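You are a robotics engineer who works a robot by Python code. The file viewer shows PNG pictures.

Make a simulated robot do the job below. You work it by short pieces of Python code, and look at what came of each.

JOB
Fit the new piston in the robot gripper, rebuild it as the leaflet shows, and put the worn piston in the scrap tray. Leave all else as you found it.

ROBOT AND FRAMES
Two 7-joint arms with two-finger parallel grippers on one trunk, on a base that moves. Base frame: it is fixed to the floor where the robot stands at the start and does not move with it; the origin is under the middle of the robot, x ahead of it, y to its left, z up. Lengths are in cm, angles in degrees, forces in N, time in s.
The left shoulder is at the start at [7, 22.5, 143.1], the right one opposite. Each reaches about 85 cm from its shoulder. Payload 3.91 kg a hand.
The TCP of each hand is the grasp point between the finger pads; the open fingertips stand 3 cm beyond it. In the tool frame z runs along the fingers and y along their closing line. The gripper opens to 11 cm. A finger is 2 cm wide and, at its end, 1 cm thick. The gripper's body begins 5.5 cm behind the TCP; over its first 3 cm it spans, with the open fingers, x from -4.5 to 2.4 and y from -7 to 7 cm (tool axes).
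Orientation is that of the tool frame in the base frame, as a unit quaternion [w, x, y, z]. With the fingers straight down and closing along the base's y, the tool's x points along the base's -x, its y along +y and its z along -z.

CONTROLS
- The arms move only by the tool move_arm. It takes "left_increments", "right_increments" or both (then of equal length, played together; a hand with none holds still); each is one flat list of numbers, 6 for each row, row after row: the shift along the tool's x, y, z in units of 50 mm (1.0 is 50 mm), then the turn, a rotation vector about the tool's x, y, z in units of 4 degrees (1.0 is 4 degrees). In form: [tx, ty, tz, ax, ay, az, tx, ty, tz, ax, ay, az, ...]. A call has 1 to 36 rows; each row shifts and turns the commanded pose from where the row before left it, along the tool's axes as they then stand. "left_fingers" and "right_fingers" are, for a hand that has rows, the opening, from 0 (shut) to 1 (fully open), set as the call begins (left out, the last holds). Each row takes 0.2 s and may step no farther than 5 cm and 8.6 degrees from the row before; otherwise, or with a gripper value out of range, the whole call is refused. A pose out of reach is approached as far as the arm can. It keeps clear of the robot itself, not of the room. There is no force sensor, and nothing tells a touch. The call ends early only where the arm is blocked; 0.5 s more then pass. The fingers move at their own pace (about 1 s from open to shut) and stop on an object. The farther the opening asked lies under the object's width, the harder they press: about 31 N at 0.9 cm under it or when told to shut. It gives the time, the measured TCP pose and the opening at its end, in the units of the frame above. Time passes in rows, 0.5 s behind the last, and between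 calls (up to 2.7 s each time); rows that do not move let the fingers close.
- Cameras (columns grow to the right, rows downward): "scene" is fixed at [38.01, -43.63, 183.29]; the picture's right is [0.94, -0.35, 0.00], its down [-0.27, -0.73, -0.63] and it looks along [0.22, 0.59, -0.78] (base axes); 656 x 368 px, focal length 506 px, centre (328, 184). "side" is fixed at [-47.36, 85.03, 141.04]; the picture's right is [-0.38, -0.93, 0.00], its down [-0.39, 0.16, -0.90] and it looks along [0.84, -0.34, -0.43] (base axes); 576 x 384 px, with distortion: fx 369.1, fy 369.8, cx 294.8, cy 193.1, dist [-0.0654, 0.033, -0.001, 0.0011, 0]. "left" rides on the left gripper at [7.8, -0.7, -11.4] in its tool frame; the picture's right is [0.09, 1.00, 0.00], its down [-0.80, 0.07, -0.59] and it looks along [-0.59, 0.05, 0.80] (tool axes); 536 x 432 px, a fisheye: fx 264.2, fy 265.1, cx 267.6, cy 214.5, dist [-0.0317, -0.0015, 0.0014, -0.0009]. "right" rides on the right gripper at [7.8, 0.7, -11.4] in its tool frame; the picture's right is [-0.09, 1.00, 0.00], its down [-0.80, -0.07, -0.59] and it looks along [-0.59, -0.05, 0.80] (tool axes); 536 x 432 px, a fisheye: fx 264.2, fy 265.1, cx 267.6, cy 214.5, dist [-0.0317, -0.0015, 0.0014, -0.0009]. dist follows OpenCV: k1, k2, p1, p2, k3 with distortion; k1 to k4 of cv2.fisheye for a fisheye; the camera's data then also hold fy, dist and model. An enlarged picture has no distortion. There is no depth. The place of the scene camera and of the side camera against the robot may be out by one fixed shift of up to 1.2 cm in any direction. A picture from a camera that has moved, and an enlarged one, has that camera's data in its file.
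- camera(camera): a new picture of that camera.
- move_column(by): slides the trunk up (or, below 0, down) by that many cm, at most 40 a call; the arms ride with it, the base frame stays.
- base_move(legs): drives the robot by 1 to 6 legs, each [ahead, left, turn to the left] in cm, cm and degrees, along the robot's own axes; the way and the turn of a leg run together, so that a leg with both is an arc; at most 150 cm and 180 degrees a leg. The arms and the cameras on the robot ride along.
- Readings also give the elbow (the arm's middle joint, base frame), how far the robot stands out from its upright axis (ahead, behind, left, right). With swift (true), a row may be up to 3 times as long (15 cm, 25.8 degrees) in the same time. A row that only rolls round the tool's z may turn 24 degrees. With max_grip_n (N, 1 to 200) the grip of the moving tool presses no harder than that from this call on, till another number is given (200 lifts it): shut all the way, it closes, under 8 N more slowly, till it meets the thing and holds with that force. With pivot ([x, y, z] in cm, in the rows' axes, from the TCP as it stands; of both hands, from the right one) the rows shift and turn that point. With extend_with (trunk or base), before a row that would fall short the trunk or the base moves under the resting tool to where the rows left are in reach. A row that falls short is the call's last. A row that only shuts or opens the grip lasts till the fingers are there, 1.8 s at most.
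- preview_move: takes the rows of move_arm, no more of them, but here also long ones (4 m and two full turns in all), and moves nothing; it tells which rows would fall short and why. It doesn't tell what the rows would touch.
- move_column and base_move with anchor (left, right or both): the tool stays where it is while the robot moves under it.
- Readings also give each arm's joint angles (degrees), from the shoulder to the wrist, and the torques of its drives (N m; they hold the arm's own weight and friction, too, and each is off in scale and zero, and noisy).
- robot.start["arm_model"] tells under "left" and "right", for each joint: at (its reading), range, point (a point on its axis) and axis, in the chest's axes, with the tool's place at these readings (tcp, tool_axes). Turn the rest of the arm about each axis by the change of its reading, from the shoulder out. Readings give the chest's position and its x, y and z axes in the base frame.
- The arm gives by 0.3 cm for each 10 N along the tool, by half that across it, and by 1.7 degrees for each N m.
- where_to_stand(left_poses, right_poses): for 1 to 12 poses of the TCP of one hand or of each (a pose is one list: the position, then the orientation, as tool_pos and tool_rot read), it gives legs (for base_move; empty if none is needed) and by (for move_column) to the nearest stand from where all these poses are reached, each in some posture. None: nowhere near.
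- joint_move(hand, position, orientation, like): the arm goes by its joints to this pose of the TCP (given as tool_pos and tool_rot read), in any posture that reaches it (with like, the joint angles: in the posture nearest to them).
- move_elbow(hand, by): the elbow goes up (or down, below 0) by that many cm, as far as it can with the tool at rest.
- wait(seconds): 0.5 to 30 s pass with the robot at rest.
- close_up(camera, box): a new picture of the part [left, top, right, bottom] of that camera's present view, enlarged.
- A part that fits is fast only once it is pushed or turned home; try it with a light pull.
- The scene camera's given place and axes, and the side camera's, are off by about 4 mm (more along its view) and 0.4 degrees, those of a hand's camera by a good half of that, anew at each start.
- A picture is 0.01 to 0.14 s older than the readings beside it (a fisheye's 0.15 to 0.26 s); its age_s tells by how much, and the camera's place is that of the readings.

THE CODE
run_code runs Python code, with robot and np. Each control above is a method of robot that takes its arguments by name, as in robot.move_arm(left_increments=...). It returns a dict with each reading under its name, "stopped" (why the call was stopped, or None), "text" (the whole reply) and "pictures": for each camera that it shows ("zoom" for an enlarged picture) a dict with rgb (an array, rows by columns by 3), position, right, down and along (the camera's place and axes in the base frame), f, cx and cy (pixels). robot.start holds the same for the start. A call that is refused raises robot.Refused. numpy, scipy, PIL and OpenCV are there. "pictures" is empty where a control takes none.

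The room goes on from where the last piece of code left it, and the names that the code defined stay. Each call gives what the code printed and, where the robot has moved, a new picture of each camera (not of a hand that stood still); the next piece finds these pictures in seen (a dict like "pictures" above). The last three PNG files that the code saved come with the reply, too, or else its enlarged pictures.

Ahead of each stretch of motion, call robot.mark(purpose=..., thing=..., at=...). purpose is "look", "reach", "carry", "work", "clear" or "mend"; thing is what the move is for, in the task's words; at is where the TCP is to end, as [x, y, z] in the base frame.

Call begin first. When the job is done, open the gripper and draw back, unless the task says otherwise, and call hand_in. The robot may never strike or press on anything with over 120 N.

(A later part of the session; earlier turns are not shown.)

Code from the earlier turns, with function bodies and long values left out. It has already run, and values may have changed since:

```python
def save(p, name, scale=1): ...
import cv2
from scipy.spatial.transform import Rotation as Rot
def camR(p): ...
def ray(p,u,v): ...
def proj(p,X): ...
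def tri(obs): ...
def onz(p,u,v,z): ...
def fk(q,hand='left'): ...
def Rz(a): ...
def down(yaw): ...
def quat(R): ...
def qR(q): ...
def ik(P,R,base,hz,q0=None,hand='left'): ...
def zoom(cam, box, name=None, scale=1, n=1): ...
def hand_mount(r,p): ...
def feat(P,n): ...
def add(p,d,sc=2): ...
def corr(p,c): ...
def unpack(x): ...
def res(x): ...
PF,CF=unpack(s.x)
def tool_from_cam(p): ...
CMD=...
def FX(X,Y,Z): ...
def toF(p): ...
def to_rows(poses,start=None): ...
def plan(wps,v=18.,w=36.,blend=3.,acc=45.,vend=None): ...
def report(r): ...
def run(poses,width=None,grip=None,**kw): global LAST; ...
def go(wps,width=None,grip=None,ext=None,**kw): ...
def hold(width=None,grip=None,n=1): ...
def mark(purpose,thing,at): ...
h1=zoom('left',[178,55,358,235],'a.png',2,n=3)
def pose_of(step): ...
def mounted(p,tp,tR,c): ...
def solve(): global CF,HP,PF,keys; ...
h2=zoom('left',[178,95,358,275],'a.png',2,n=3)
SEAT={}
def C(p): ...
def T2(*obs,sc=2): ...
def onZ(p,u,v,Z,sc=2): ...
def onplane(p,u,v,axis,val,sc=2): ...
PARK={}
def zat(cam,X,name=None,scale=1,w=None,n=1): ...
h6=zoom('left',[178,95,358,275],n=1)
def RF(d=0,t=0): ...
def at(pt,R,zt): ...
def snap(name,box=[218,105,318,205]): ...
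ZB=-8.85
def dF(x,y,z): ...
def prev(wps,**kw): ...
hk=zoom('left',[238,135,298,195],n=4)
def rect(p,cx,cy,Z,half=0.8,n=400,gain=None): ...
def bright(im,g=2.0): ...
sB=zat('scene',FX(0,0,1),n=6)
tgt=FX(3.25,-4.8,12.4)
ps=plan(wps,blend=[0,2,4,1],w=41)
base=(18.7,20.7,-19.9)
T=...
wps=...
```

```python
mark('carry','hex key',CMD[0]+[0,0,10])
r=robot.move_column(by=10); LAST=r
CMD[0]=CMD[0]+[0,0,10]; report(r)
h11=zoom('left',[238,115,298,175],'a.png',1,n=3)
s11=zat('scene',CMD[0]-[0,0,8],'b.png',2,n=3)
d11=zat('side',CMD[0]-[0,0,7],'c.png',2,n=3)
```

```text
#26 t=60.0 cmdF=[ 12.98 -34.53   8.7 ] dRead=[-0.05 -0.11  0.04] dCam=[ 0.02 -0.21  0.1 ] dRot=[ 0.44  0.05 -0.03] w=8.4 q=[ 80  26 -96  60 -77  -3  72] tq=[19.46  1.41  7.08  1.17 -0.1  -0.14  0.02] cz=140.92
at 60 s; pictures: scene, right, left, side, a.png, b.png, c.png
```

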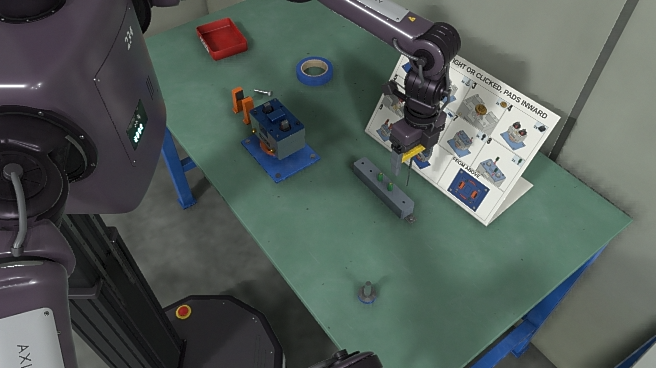

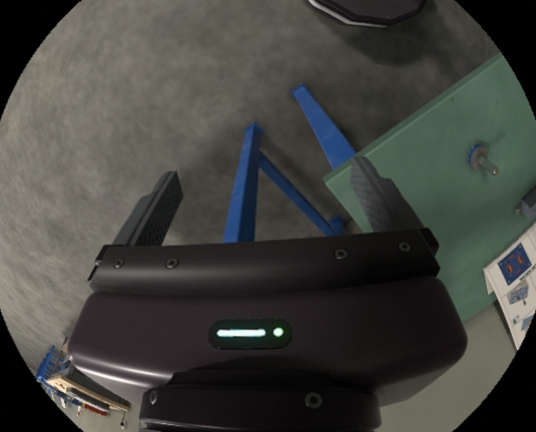

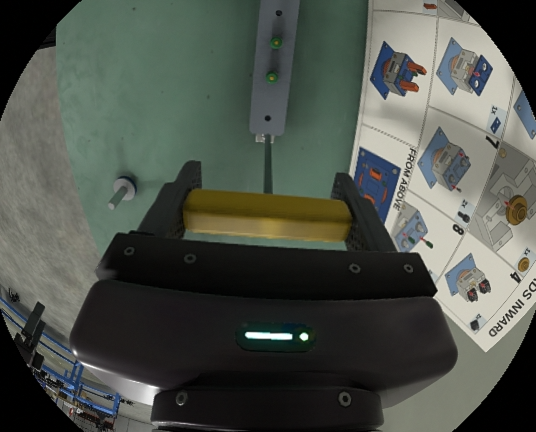

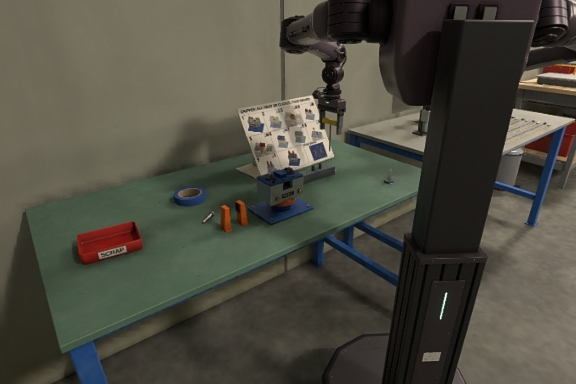

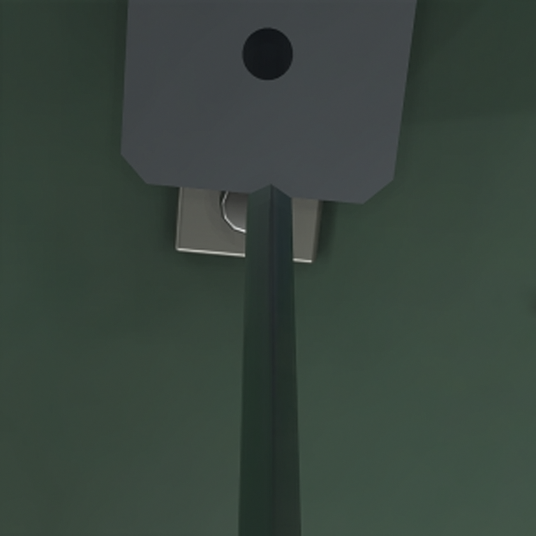

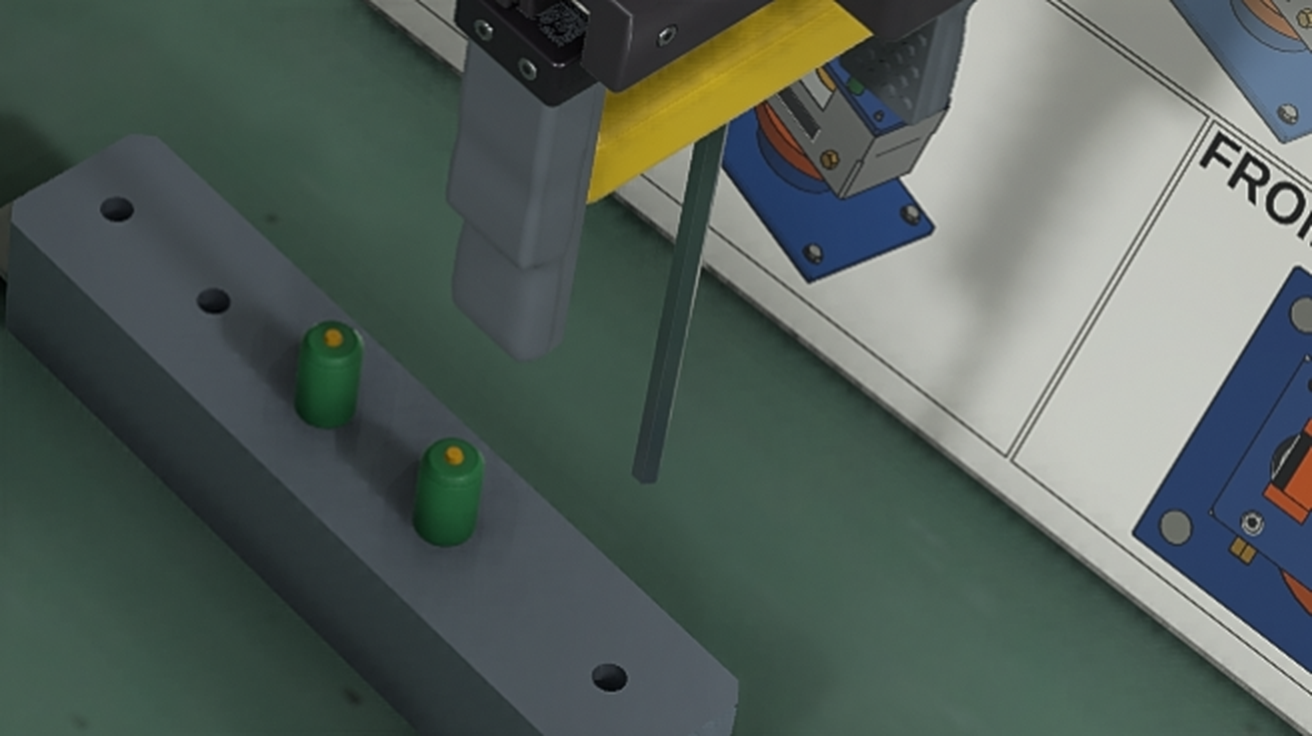

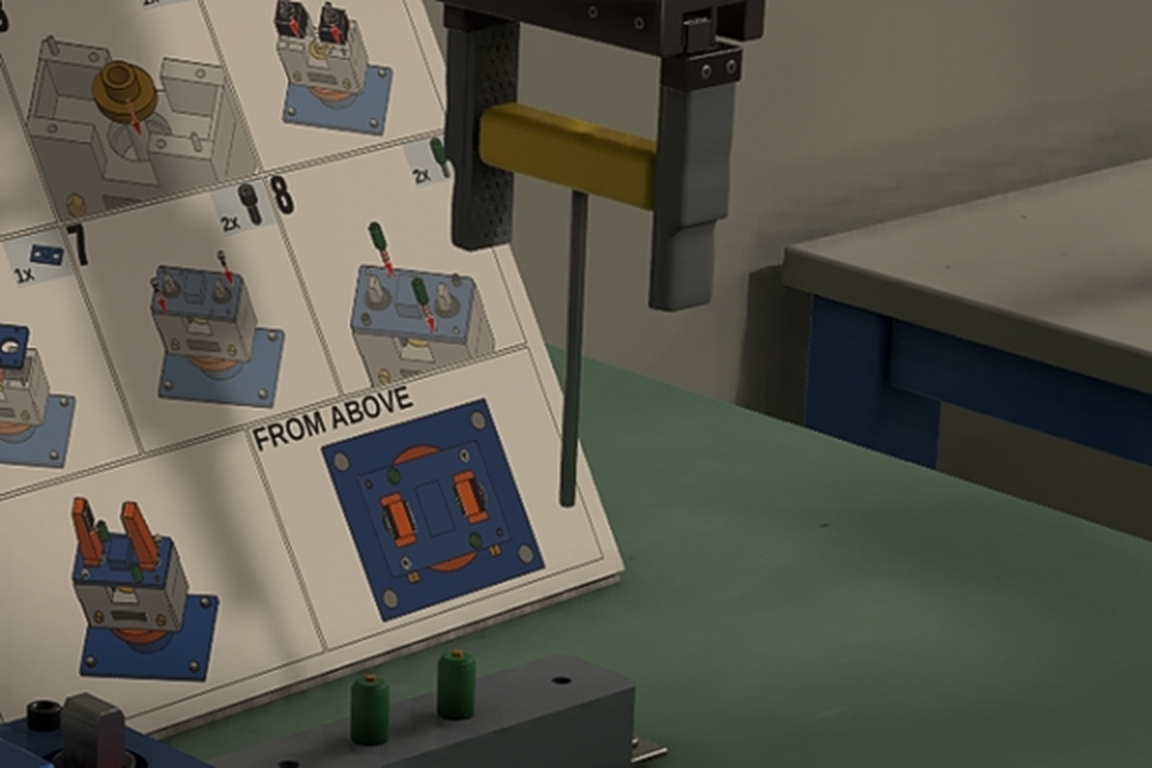

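```python
tip=T2((s11,645,473),(d11,567,503.5)); print(tip,tip[0]-toF(CMD[0]))
def tool_ray(p,u,v,sc=1):
    c=mounted(p,np.zeros(3),np.eye(3),CF['left']); return ray(c,u/sc,v/sc)
def tool_on(p,u,v,axis,val,sc=1):
    o,d=tool_ray(p,u,v,sc); return o+d*(val-o[axis])/d[axis]
LK=toF(CMD[0])[2]-tip[0][2]+0.08
print('LK',LK,'corner in tool',tool_on(h11,272,184,2,LK),tool_on(h11,247,195,2,LK),tool_on(h11,291,197,2,LK))
print('hole by hand',onZ(h11,267.5,54,ZB,1), 'holes',T2((s11,609,677),(d11,562,680.5)))
tgt=FX(3.25,-4.8,0.5+LK+0.8)
wps=[(FX(9,-22,13.),RF(-90)),(FX(3.25,-4.8,13.),RF(-200)),(tgt,RF(-210),5)]
ps=plan(wps,blend=[4,1],w=41); print(len(ps))
assert prev(wps,blend=[4,1],w=41)
mark('carry','hex key',tgt)
run(ps)
h12=zoom('left',[238,115,298,175],'a.png',2,n=3)
s12=zat('scene',FX(3.25,-4.8,2),'b.png',2,n=3)
d12=zat('side',FX(3.25,-4.8,2),'c.png',2,n=3)
```

```text
(array([ 12.99, -34.55,  -2.43]), [0.02, 0.02]) [  0.01  -0.02 -11.13]
LK 11.205494116707415 corner in tool [ 0.24 -0.01 11.21] [ 0.09 -0.28 11.21] [ 0.11  0.23 11.21]
hole by hand [ 12.93 -34.6   -8.85] holes (array([ 12.96, -34.62,  -8.85]), [0.03, 0.03])
28
every row is in reach
#27 t=66.0 cmdF=[ 3.25 -4.8  12.51] dRead=[-0.14 -0.09  0.08] dCam=[-0.04 -0.14 -0.04] dRot=[ 0.    0.07 -0.06] w=8.4 q=[ 106   88 -124  123  -75   -9 -140] tq=[ 5.72 -2.09  6.58  2.03  0.02 -0.05  0.  ] cz=141.07
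at 66 s; pictures: scene, left, side, a.png, b.png, c.png
```

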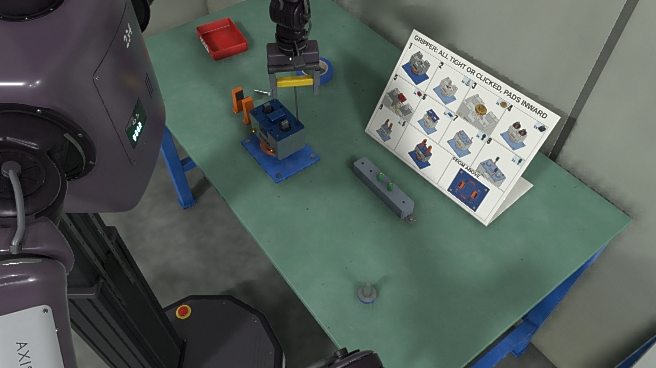

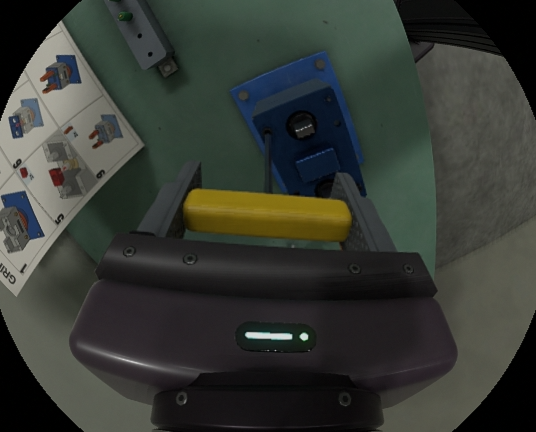

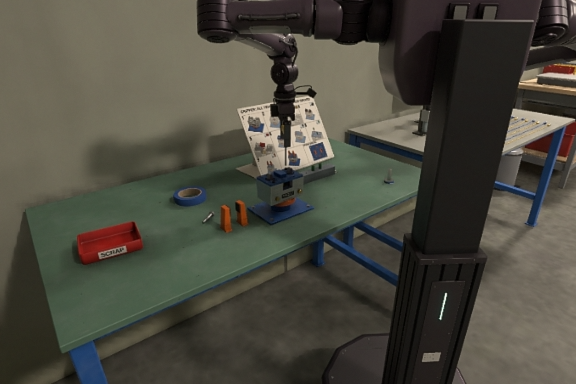

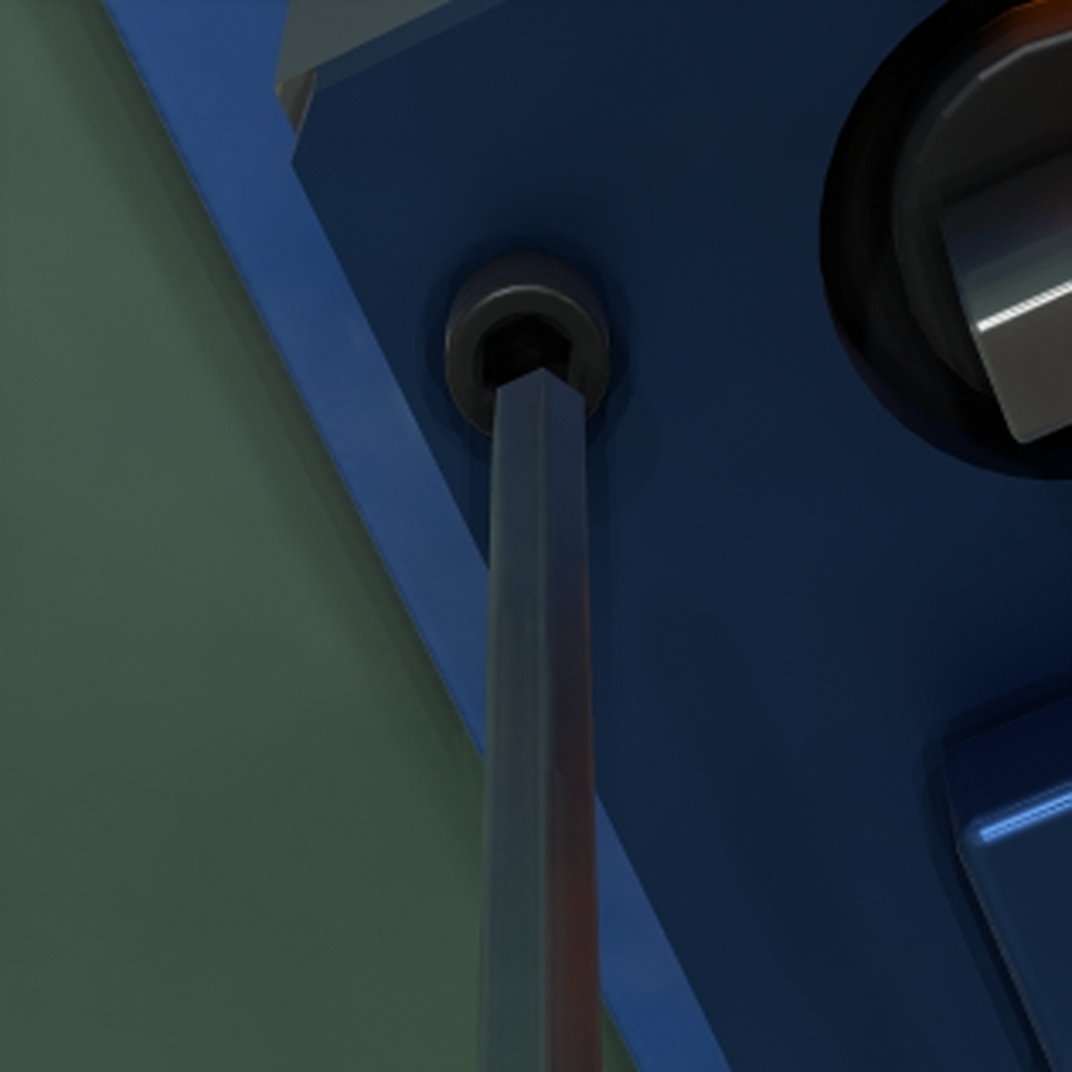

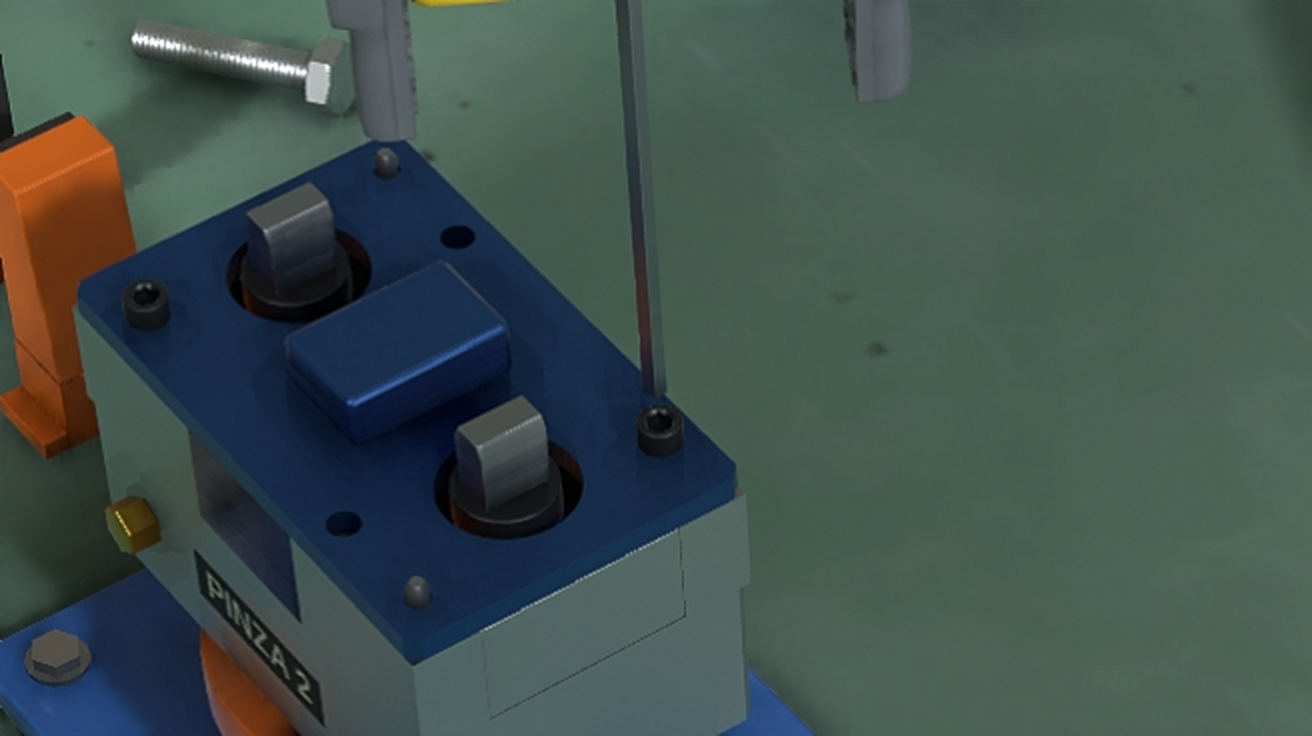

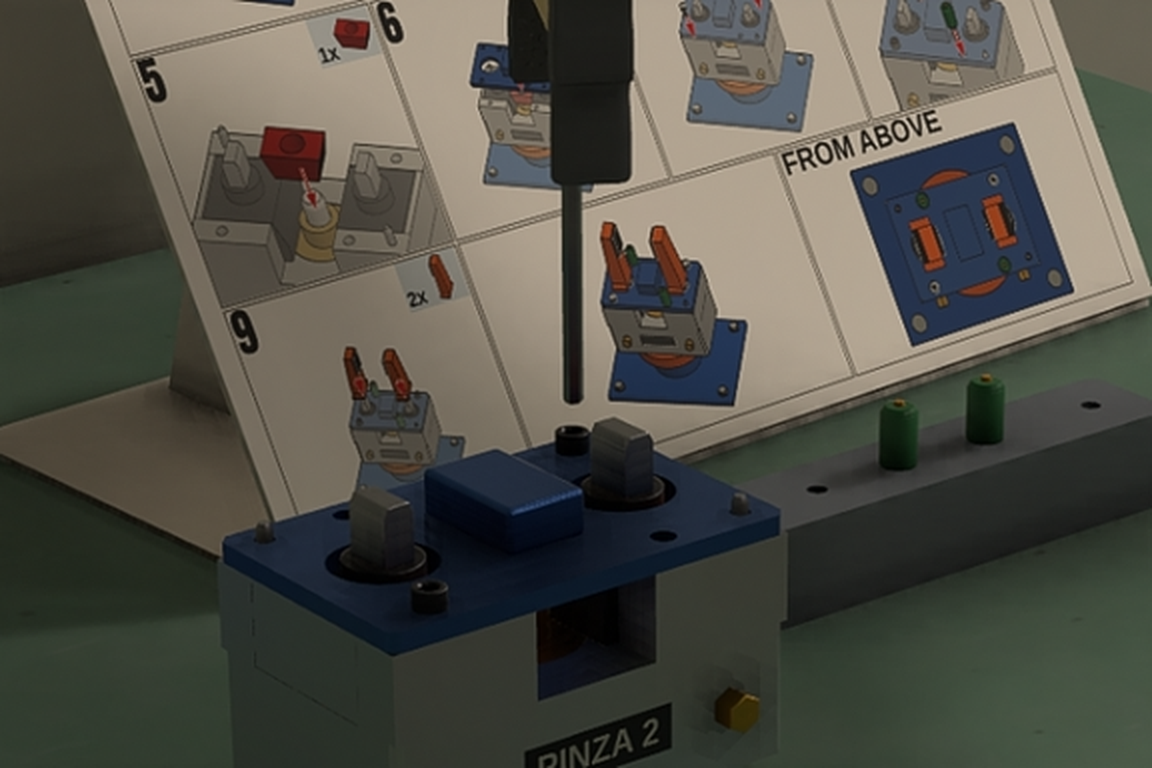

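```python
def rel(tips,holes,hz,dz=None):
    """offset (tip - hole) in the fixture frame; each camera: its ray to the hole cut at height hz, its ray to the tip"""
    rows=[];rhs=[]
    for (p,u,v,sc,w),(u2,v2) in zip(tips,holes):
        H=onZ(p,u2,v2,hz,sc); o,d=ray(C(p),u/sc,v/sc); o=toF(o); d=Rz(PF['yaw']).T@d
        M=np.eye(3)-np.outer(d,d); rows.append(w*M); rhs.append(w*M@(o-H))
    if dz is not None: rows.append(np.array([[0,0,1.]])); rhs.append([dz])
    A=np.vstack(rows); b=np.concatenate(rhs); x=np.linalg.lstsq(A,b,rcond=None)[0]
    return x,np.round(A@x-b,3)
print(rel([(h12,540,418,2,2),(s12,654,388,2,1),(d12,573.5,401,2,1)],[(527,362),(660,420),(572,432)],0.55))
print(rel([(s12,654,388,2,1),(d12,573.5,401,2,1)],[(660,420),(572,432)],0.55))
print(onZ(h12,527,362,.55),T2((s12,660,420),(d12,572,432)),T2((s12,654,388),(d12,573.5,401)))
print(tool_on(h12,540,418,2,LK,2))
```

```text
(array([-0.08,  0.02,  0.96]), array([-0.01, -0.02, -0.01,  0.01,  0.01,  0.01,  0.01,  0.02, -0.  ]))
(array([-0.09,  0.  ,  0.96]), array([ 0.,  0.,  0., -0., -0., -0.]))
[ 3.32 -4.85  0.55] (array([ 3.26, -4.81,  0.47]), [0.03, 0.03]) (array([ 3.17, -4.81,  1.44]), [0.02, 0.02])
[-0.05 -0.   11.21]
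at 66 s; pictures: none, as the robot has not moved
```

```python
Rk=RF(-210)
tgt=CMD[0]+dF(0.08,-0.01,-1.33)
mark('work','far cover screw',tgt)
go([(CMD[0]+dF(0.08,-0.01,-0.4),Rk),(tgt,Rk)],v=1.5,blend=.1)
def crop(p,X,half,sc):
    u,v=proj(C(p),X)[0]; M=np.float32([[sc,0,(half-u+.5)*sc-.5],[0,sc,(half-v+.5)*sc-.5]])
    return cv2.warpAffine(p['rgb'],M,(int(2*half*sc),int(2*half*sc)),flags=cv2.INTER_CUBIC)
def look3(X,name='a.png',hw=46,g=1.8,n=3,half=(130,50,50)):
    """three crops of 400 px centred on the predicted place of X"""
    global L3
    h=zat('left',X,w=hw,n=n); s=zat('scene',X,n=n); d=zat('side',X,n=n); L3=dict(h=h,s=s,d=d,X=X,half=half)
    im=np.hstack([bright(crop(p,X,hf_,200/hf_),g) for p,hf_ in zip((h,s,d),half)])
    if name: save(im,name)
    return im
def uv3(k,u,v,L=None):
    L=L or L3; i='hsd'.index(k); p=L[k]; hf_=L['half'][i]; c=proj(C(p),L['X'])[0]
    return c[0]+((u-400*i)-200)*hf_/200, c[1]+(v-200)*hf_/200
im=look3(FX(3.25,-4.8,0.5))
```

```text
#28 t=67.7 cmdF=[ 3.33 -4.81 11.18] dRead=[-0.    0.    0.08] dCam=[-0.1  -0.02  0.07] dRot=[0.31 0.05 0.15] w=8.4 q=[ 105   87 -125  122  -72  -10 -140] tq=[ 4.9  -2.16  6.42  2.21  0.41  0.13  0.05] cz=141.07
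at 68 s; pictures: scene, left, side, a.png
```

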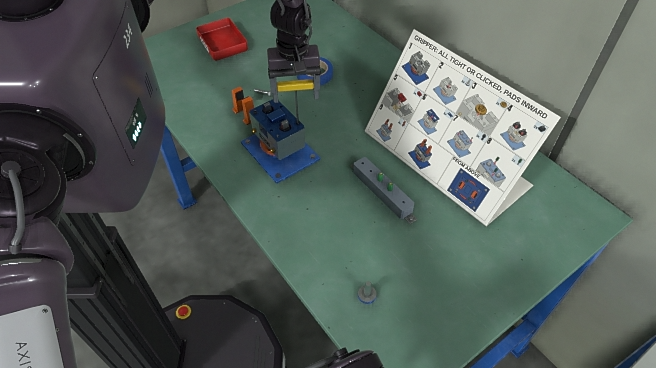

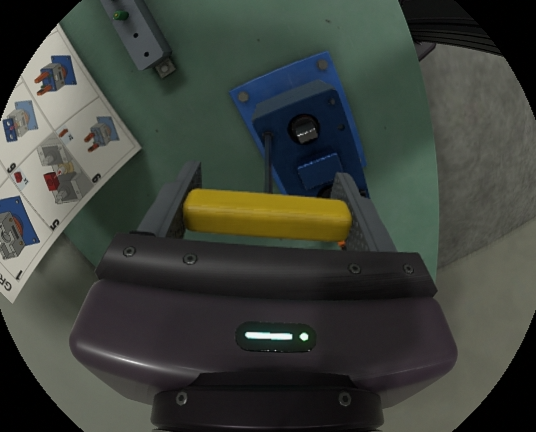

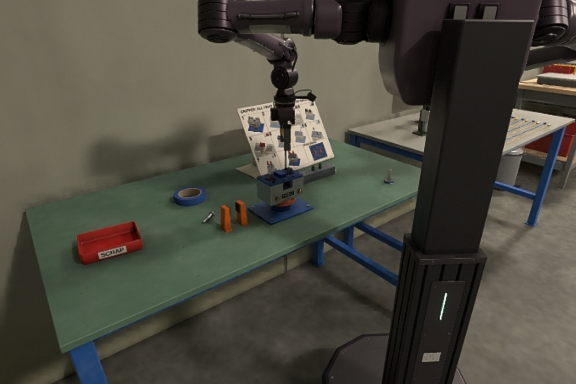

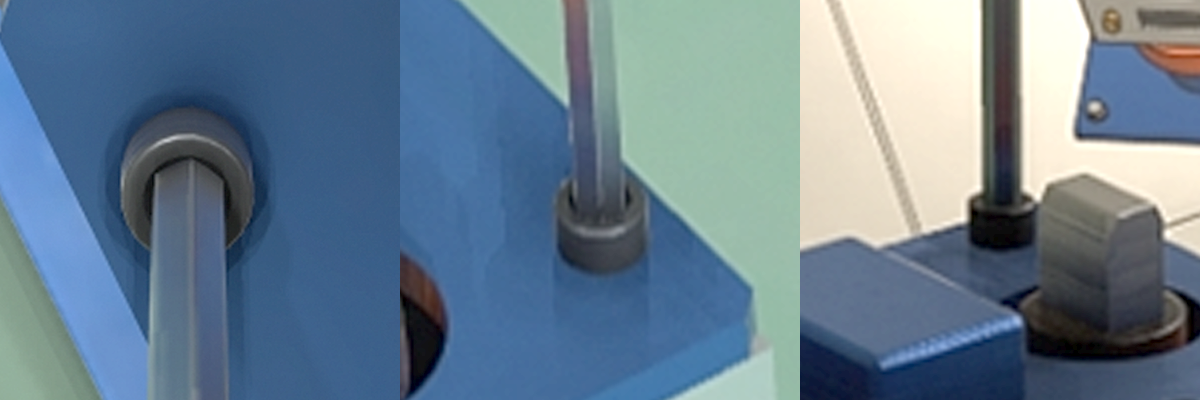

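```python
def gray(p): return cv2.cvtColor(p['rgb'],cv2.COLOR_RGB2GRAY).astype(np.float32)
def track(p1,p2,u,v,h=14,search=60,guess=None):
    """place in p2 of the patch at (u,v) of p1 (1x pixel units)"""
    a=p1['rgb'].astype(np.float32); b=p2['rgb'].astype(np.float32); ui,vi=int(round(u)),int(round(v))
    t=a[vi-h:vi+h,ui-h:ui+h]; g=guess or (u+p2['cx']-p1['cx'],v+p2['cy']-p1['cy']); gi,gj=int(round(g[0])),int(round(g[1]))
    x0,y0=max(0,gi-h-search),max(0,gj-h-search); m=cv2.matchTemplate(b[y0:gj+h+search,x0:gi+h+search],t,cv2.TM_CCOEFF_NORMED)
    j,i=np.unravel_index(m.argmax(),m.shape); f=lambda a,b,c:0.5*(a-c)/(a-2*b+c)
    di=f(*m[j,i-1:i+2]) if 0<i<m.shape[1]-1 else 0; dj=f(*m[j-1:j+2,i]) if 0<j<m.shape[0]-1 else 0
    return x0+i+di+h+(u-ui),y0+j+dj+h+(v-vi),float(m.max())
dd=zat('side',FX(3.25,-4.8,2),n=2)
u,v,q=track(d12,dd,305,85,h=14); print(u,v,q, onplane(dd,u,v,0,0.,1)-onplane(d12,305,85,0,0.,1))
YAW=-210.
def roll(total,step=20.,ease=(0.35,0.7),dz=0):
    """pure rolls about the vertical, + is anticlockwise from above"""
    global YAW
    a=abs(total); e=[step*k for k in ease]; n=max(0,int(np.ceil((a-2*sum(e))/step))); prof=np.array(e+[step]*n+e[::-1]); prof*=a/prof.sum()
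    out=[]; R0=CMD[1]
    for c in np.cumsum(prof): out.append((CMD[0]+[0,0,dz*c/a],R0@Rot.from_euler('z',-np.sign(total)*c,degrees=True).as_matrix()))
    YAW+=total
    return out
SEAT['B0']=L3
mark('work','far cover screw',CMD[0])
r=run(roll(60,step=8))
im=look3(FX(3.25,-4.8,0.5))
hk2=zoom('left',[148,80,388,280],'b.png',1)
```

```text
304.65066251158714 106.86531615257263 0.8350457549095154 [ 0.    0.04 -1.22]
#29 t=70.2 cmdF=[ 3.33 -4.81 11.18] dRead=[-0.3  -0.08  0.13] dCam=[ 0.02 -0.07  0.17] dRot=[ 0.39 -0.12  0.29] w=8.4 q=[ 100   87 -120  122  -73  -10  -80] tq=[ 5.57 -1.1   5.89  1.32  0.72 -0.01  0.  ] cz=141.07
at 70 s; pictures: scene, left, side, a.png, b.png
```

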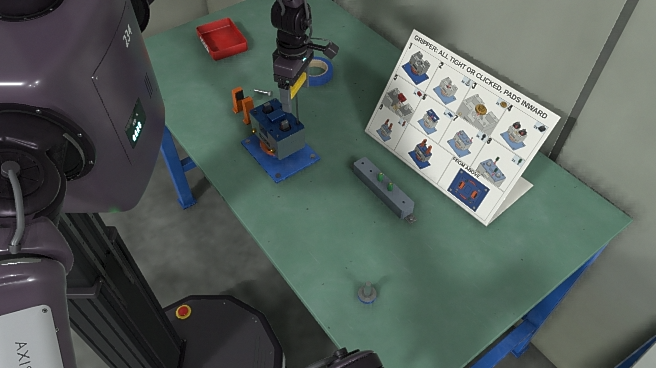

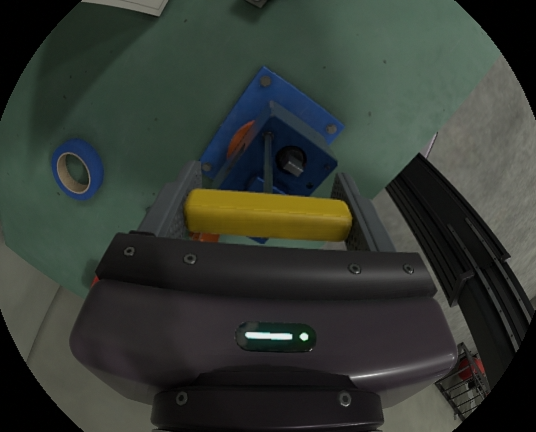

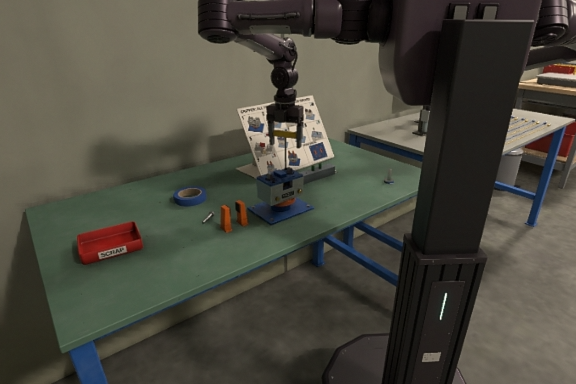

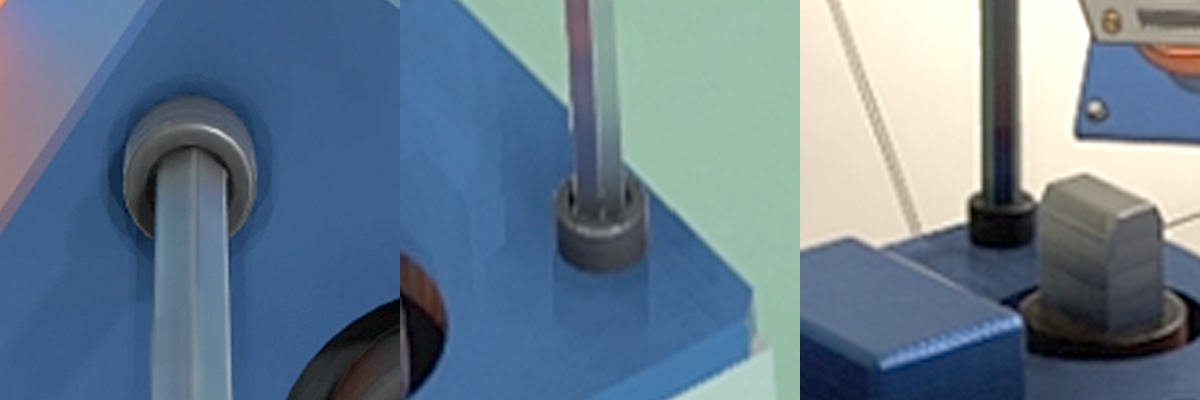

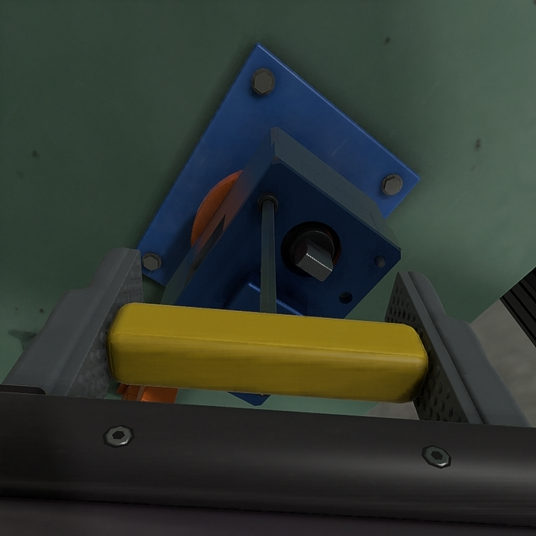

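```python
im0=im
r=run(roll(240,step=20))
im=look3(FX(3.25,-4.8,0.5),name=None)
save(np.vstack([im0,im]),'a.png')
def rise(L0,L1,k='d',Z0=0.45,h=7,du=0):
    p0,p1=L0[k],L1[k]; X=L0['X'].copy(); X[2]=PF['fz']+Z0; u,v=proj(C(p0),X)[0]
    u2,v2,q=track(p0,p1,u+du,v,h=h,search=14); Xf=toF(X)
    ax=0 if k=='d' else 1
    return onplane(p1,u2-du,v2,ax,Xf[ax],1)-Xf,round(q,2)
print(rise(SEAT['B0'],L3,'d',0.5,h=9),rise(SEAT['B0'],L3,'s',0.5,h=10))
```

```text
#30 t=73.3 cmdF=[ 3.33 -4.81 11.18] dRead=[-0.   -0.02  0.22] dCam=[ 0.02 -0.06  0.22] dRot=[-0.05 -0.02  0.02] w=8.4 q=[  90   88 -110  122  -73  -10  159] tq=[ 4.86  0.41  5.51  2.    0.44 -0.02  0.03] cz=141.32 
(array([0.  , 0.01, 0.08]), 0.99) (array([0.  , 0.  , 0.06]), 0.91)
at 73 s; pictures: scene, left, side, a.png
```

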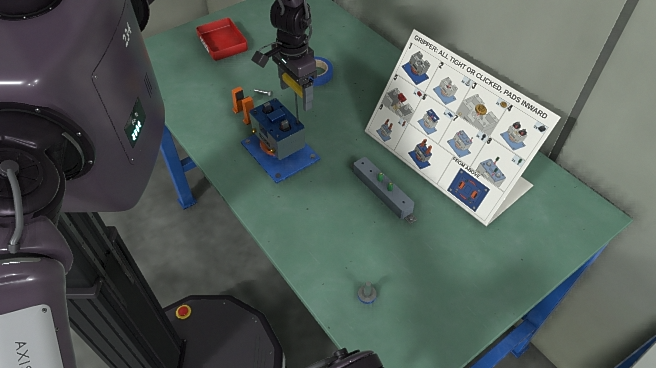

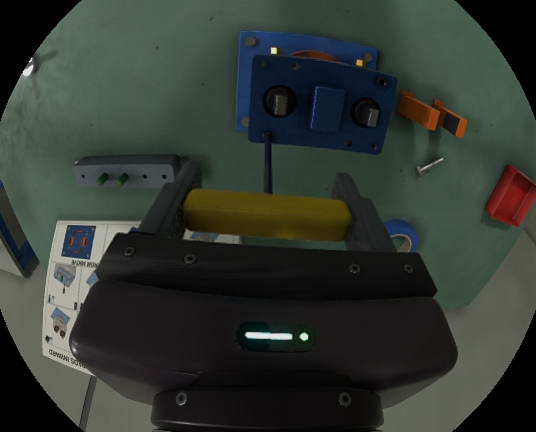

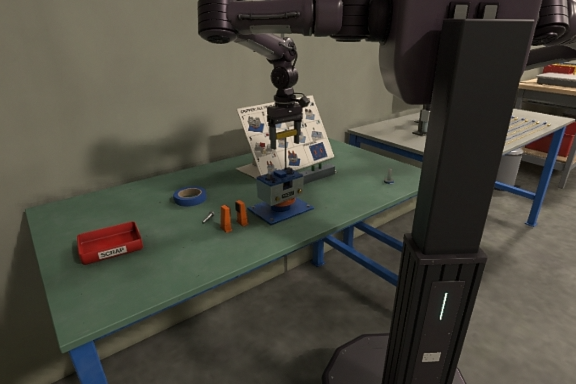

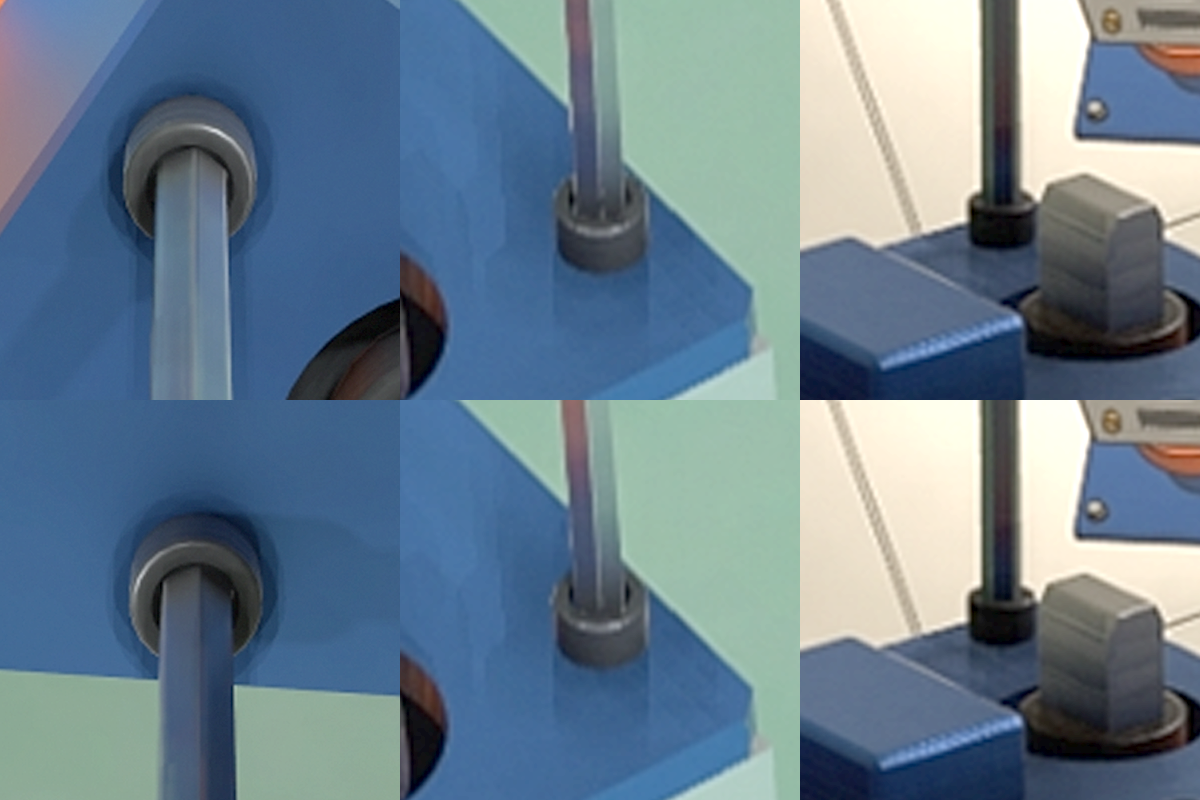

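```python
def seq(*parts):
    """chain pose lists; each part is a function of the pose the last one left"""
    keep=[CMD[0].copy(),CMD[1].copy()]; out=[]
    for f in parts:
        ps=f(); out+=ps; CMD[0],CMD[1]=ps[-1][0].copy(),ps[-1][1].copy()
    CMD[0],CMD[1]=keep; return out
def line(d,fr=(0.3,0.75,1.)): return [(CMD[0]+np.array(d)*k,CMD[1]) for k in fr]
TURN={'B':300.}
mark('work','far cover screw',CMD[0]+[0,0,0.8])
r=run(seq(lambda:line([0,0,0.8]),lambda:roll(-303,step=23)))
im=look3(FX(3.25,-4.8,0.6),name=None,half=(80,30,30))
save(im,'a.png')
```

```text
#31 t=77.5 cmdF=[ 3.33 -4.81 11.98] dRead=[-0.21 -0.09  0.09] dCam=[-0.08 -0.21 -0.01] dRot=[ 0.06 -0.01 -0.04] w=8.4 q=[  76   88  -94  122  -75  -10 -143] tq=[ 6.39  3.13  6.86  1.4  -0.05  0.01 -0.05] cz=141.27
at 78 s; pictures: scene, left, side, a.png
```

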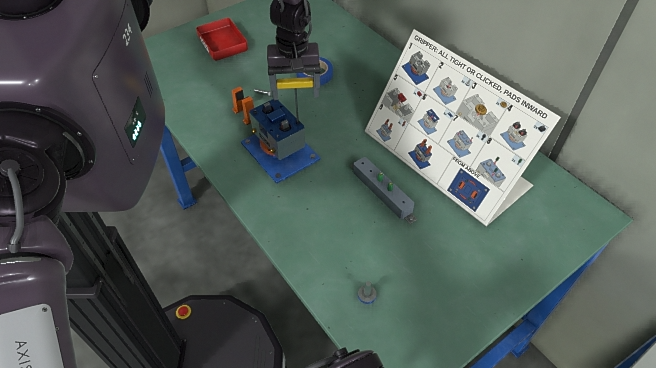

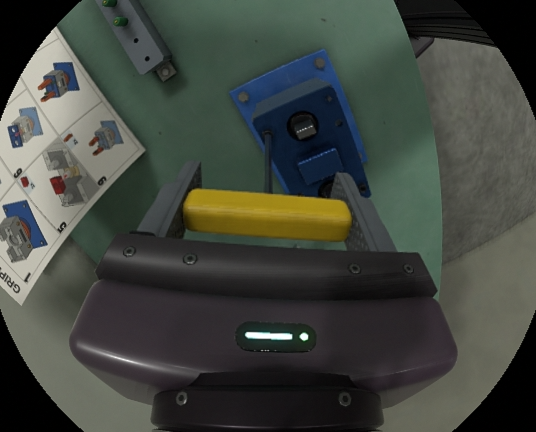

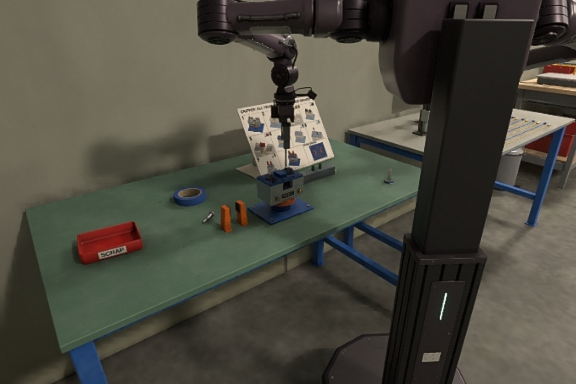

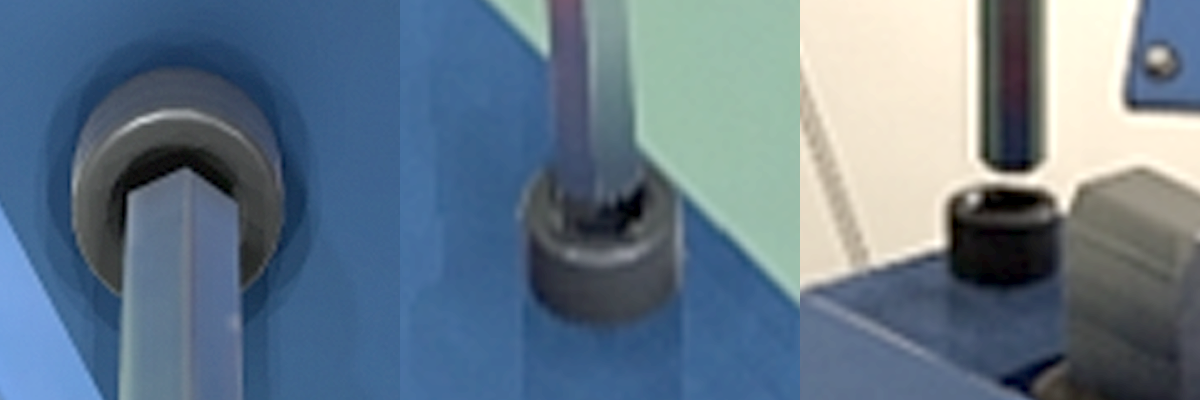

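```python
def rel3(tips,holes,hz,w=dict(h=2,s=1,d=1),dz=None):
    T_=[];H_=[]
    for k in tips:
        T_.append((L3[k],*uv3(k,*tips[k]),1,w[k])); H_.append(uv3(k,*holes[k]))
    return rel(T_,H_,hz,dz)
e,res_=rel3(dict(h=(179,228),s=(597,176),d=(1012,160)),dict(h=(177,212),s=(602,207),d=(1003,203)),0.6); print(e,res_)
tgt=CMD[0]+dF(-e[0],-e[1],-e[2]-0.33)
mark('work','far cover screw',tgt)
run([(CMD[0]+dF(-e[0],-e[1],-0.1),CMD[1]),(CMD[0]+dF(-e[0],-e[1],-0.35),CMD[1]),(CMD[0]+dF(-e[0],-e[1],-0.6),CMD[1]),(tgt,CMD[1])])
im0=look3(FX(3.25,-4.8,0.6),name='a.png',half=(80,30,30))
```

```text
[-0.04 -0.05  0.38] [-0.01 -0.01 -0.01  0.02  0.01  0.02  0.    0.01 -0.01]
#32 t=78.6 cmdF=[ 3.37 -4.76 11.27] dRead=[-0.13 -0.04  0.2 ] dCam=[ 0.06 -0.09  0.1 ] dRot=[0.09 0.03 0.1 ] w=8.4 q=[  75   88  -95  122  -74  -11 -144] tq=[ 5.22  2.64  5.8   1.11  0.16 -0.17 -0.11] cz=141.28
at 79 s; pictures: scene, left, side, a.png
```

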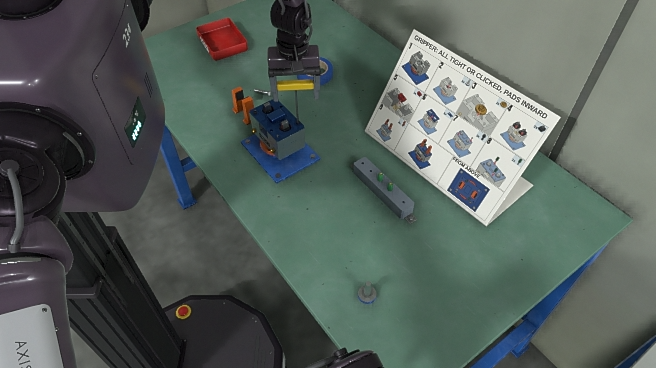

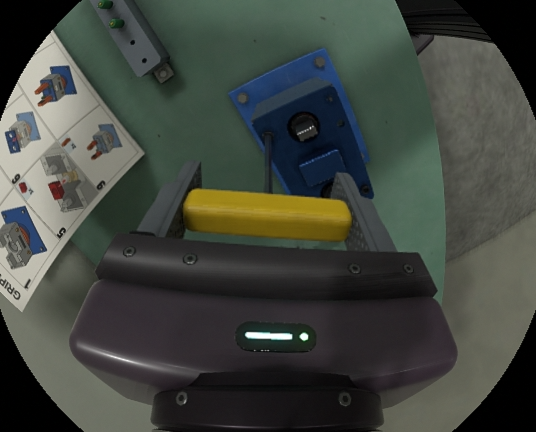

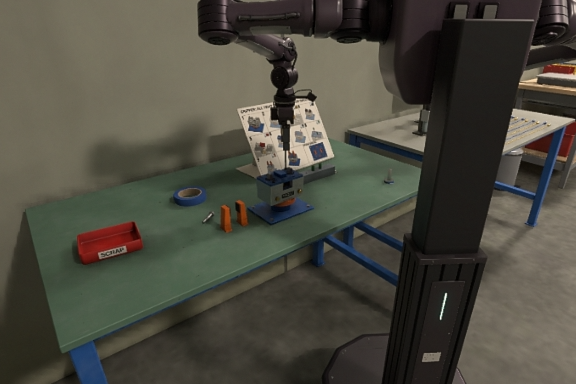

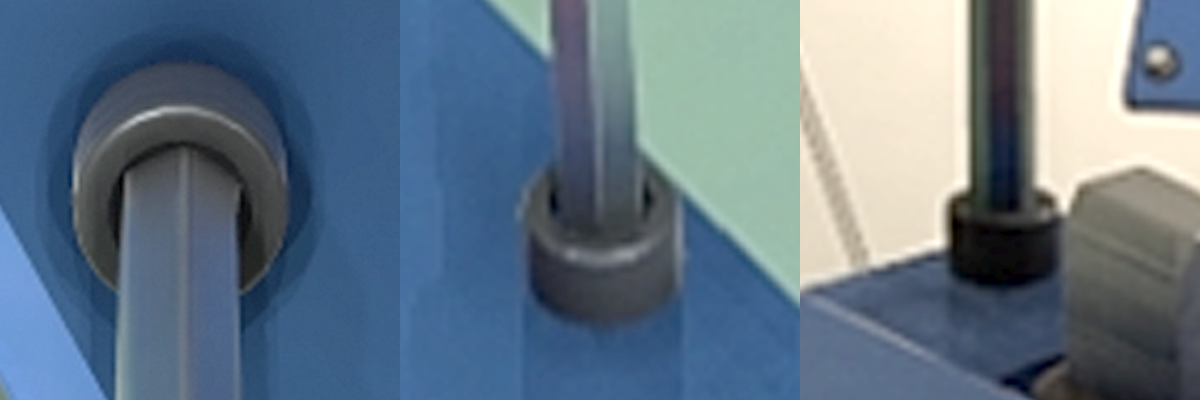

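```python
SX={'B':(3.25,-4.8),'A':(-3.25,4.8)}; HH={'B':0.08}
def stroke(s,amount=303,back=True):
    mark('work',{'B':'far','A':'near'}[s]+' cover screw',CMD[0])
    run(roll(amount,step=23)); TURN[s]=TURN.get(s,0)+amount-3*np.sign(amount)
    look3(FX(*SX[s],0.5+HH.get(s,0)),name=None,half=(80,30,30))
    d,q=rise(SEAT[s+'0'],L3,'d',0.5,h=9); print('turned',TURN[s],'rise',d,q,'expected',TURN[s]/3600)
    HH[s]=d[2]
    return d[2]>TURN[s]/3600-0.025
def swing(s,amount=-303,up=0.8):
    mark('work',{'B':'far','A':'near'}[s]+' cover screw',CMD[0]+[0,0,up])
    run(seq(lambda:line([0,0,up]),lambda:roll(amount,step=23)))
    return look3(FX(*SX[s],0.5+HH.get(s,0)),name='a.png',half=(80,30,30))
if stroke('B'): swing('B')
else: look3(FX(*SX['B'],0.6))
```

```text
#33 t=82.2 cmdF=[ 3.37 -4.76 11.27] dRead=[-0.16 -0.08  0.36] dCam=[ 0.   -0.2   0.33] dRot=[ 0.26 -0.09  0.04] w=8.4 q=[ 60  88 -79 122 -74 -11 159] tq=[ 5.24  5.35  5.57  1.58  0.12 -0.02 -0.01] cz=141.26 
turned 600.0 rise [0.   0.01 0.17] 0.98 expected 0.16666666666666666
#34 t=86.3 cmdF=[ 3.37 -4.76 12.07] dRead=[-0.15 -0.23  0.07] dCam=[ 0.08 -0.15 -0.05] dRot=[ 0.11 -0.1  -0.17] w=8.4 q=[  52   88  -70  122  -76  -11 -144] tq=[ 5.72  6.99  6.65  1.96 -0.06 -0.16  0.05] cz=141.32
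at 86 s; pictures: scene, left, side, a.png
```

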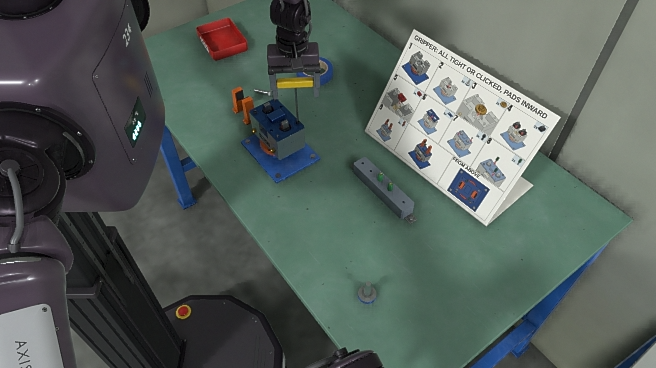

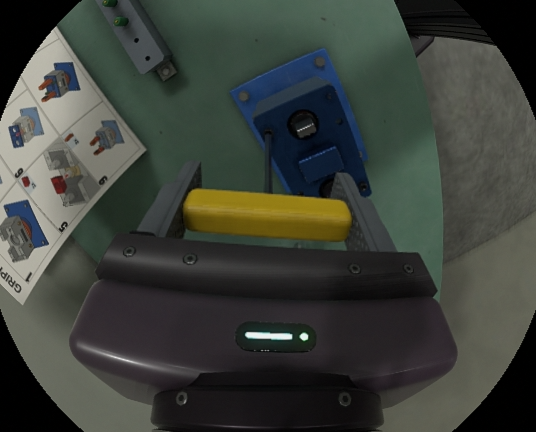

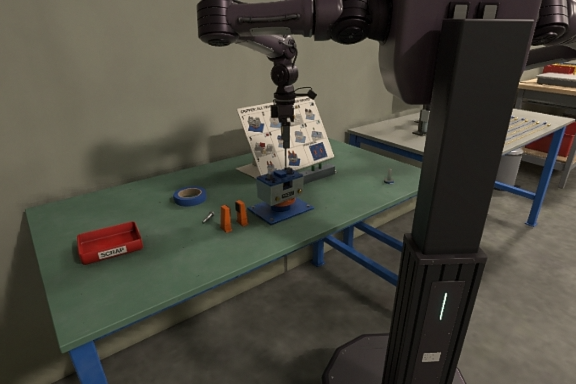

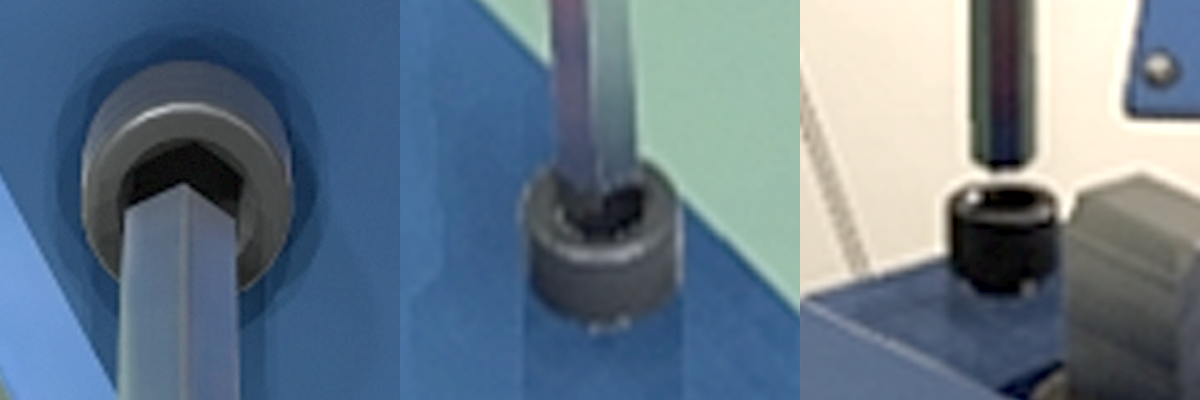

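```python
def insert(s,e,press=0.33,name='b.png'):
    tgt=CMD[0]+dF(-e[0],-e[1],-e[2]-press)
    mark('work',{'B':'far','A':'near'}[s]+' cover screw',tgt)
    run([(CMD[0]+dF(-e[0],-e[1],-max(0.03,e[2]-0.3)),CMD[1]),(CMD[0]+dF(-e[0],-e[1],-e[2]+0.05),CMD[1]),(CMD[0]+dF(-e[0],-e[1],-e[2]-0.2),CMD[1]),(tgt,CMD[1])])
    return look3(FX(*SX[s],0.5+HH.get(s,0)),name=name,half=(80,30,30))
e,res_=rel3(dict(h=(178,245),s=(598,167),d=(1002,157)),dict(h=(186,203),s=(602,207),d=(1003,203)),0.67); print(e,res_)
REF=dict(L3)
dA=zat('side',CMD[0]-[0,0,5],n=2)
insert('B',e)
dB=zat('side',CMD[0]-[0,0,5],n=2)
def sink(dA,dB,P):
    u,v=proj(C(dA),P)[0]; u2,v2,q=track(dA,dB,u,v,h=22,search=30); return onplane(dB,u2,v2,0,toF(P)[0],1)-toF(P),round(q,2)
print(sink(dA,dB,CMD[0]+[0,0,-2.2]+CMD[1][:,1]*4.6))
```

```text
[0.04 0.02 0.39] [-0.03 -0.03 -0.01  0.05  0.02  0.04  0.02  0.04 -0.02]
#35 t=87.4 cmdF=[ 3.33 -4.78 11.35] dRead=[-0.02 -0.1   0.25] dCam=[-0.08 -0.34  0.07] dRot=[ 0.31 -0.09  0.01] w=8.4 q=[  52   87  -70  122  -75  -11 -144] tq=[5.87 6.76 6.2  2.23 0.3  0.02 0.07] cz=141.33 
(array([ 0.  , -0.01, -0.61]), 0.86)
at 87 s; pictures: scene, left, side, b.png
```

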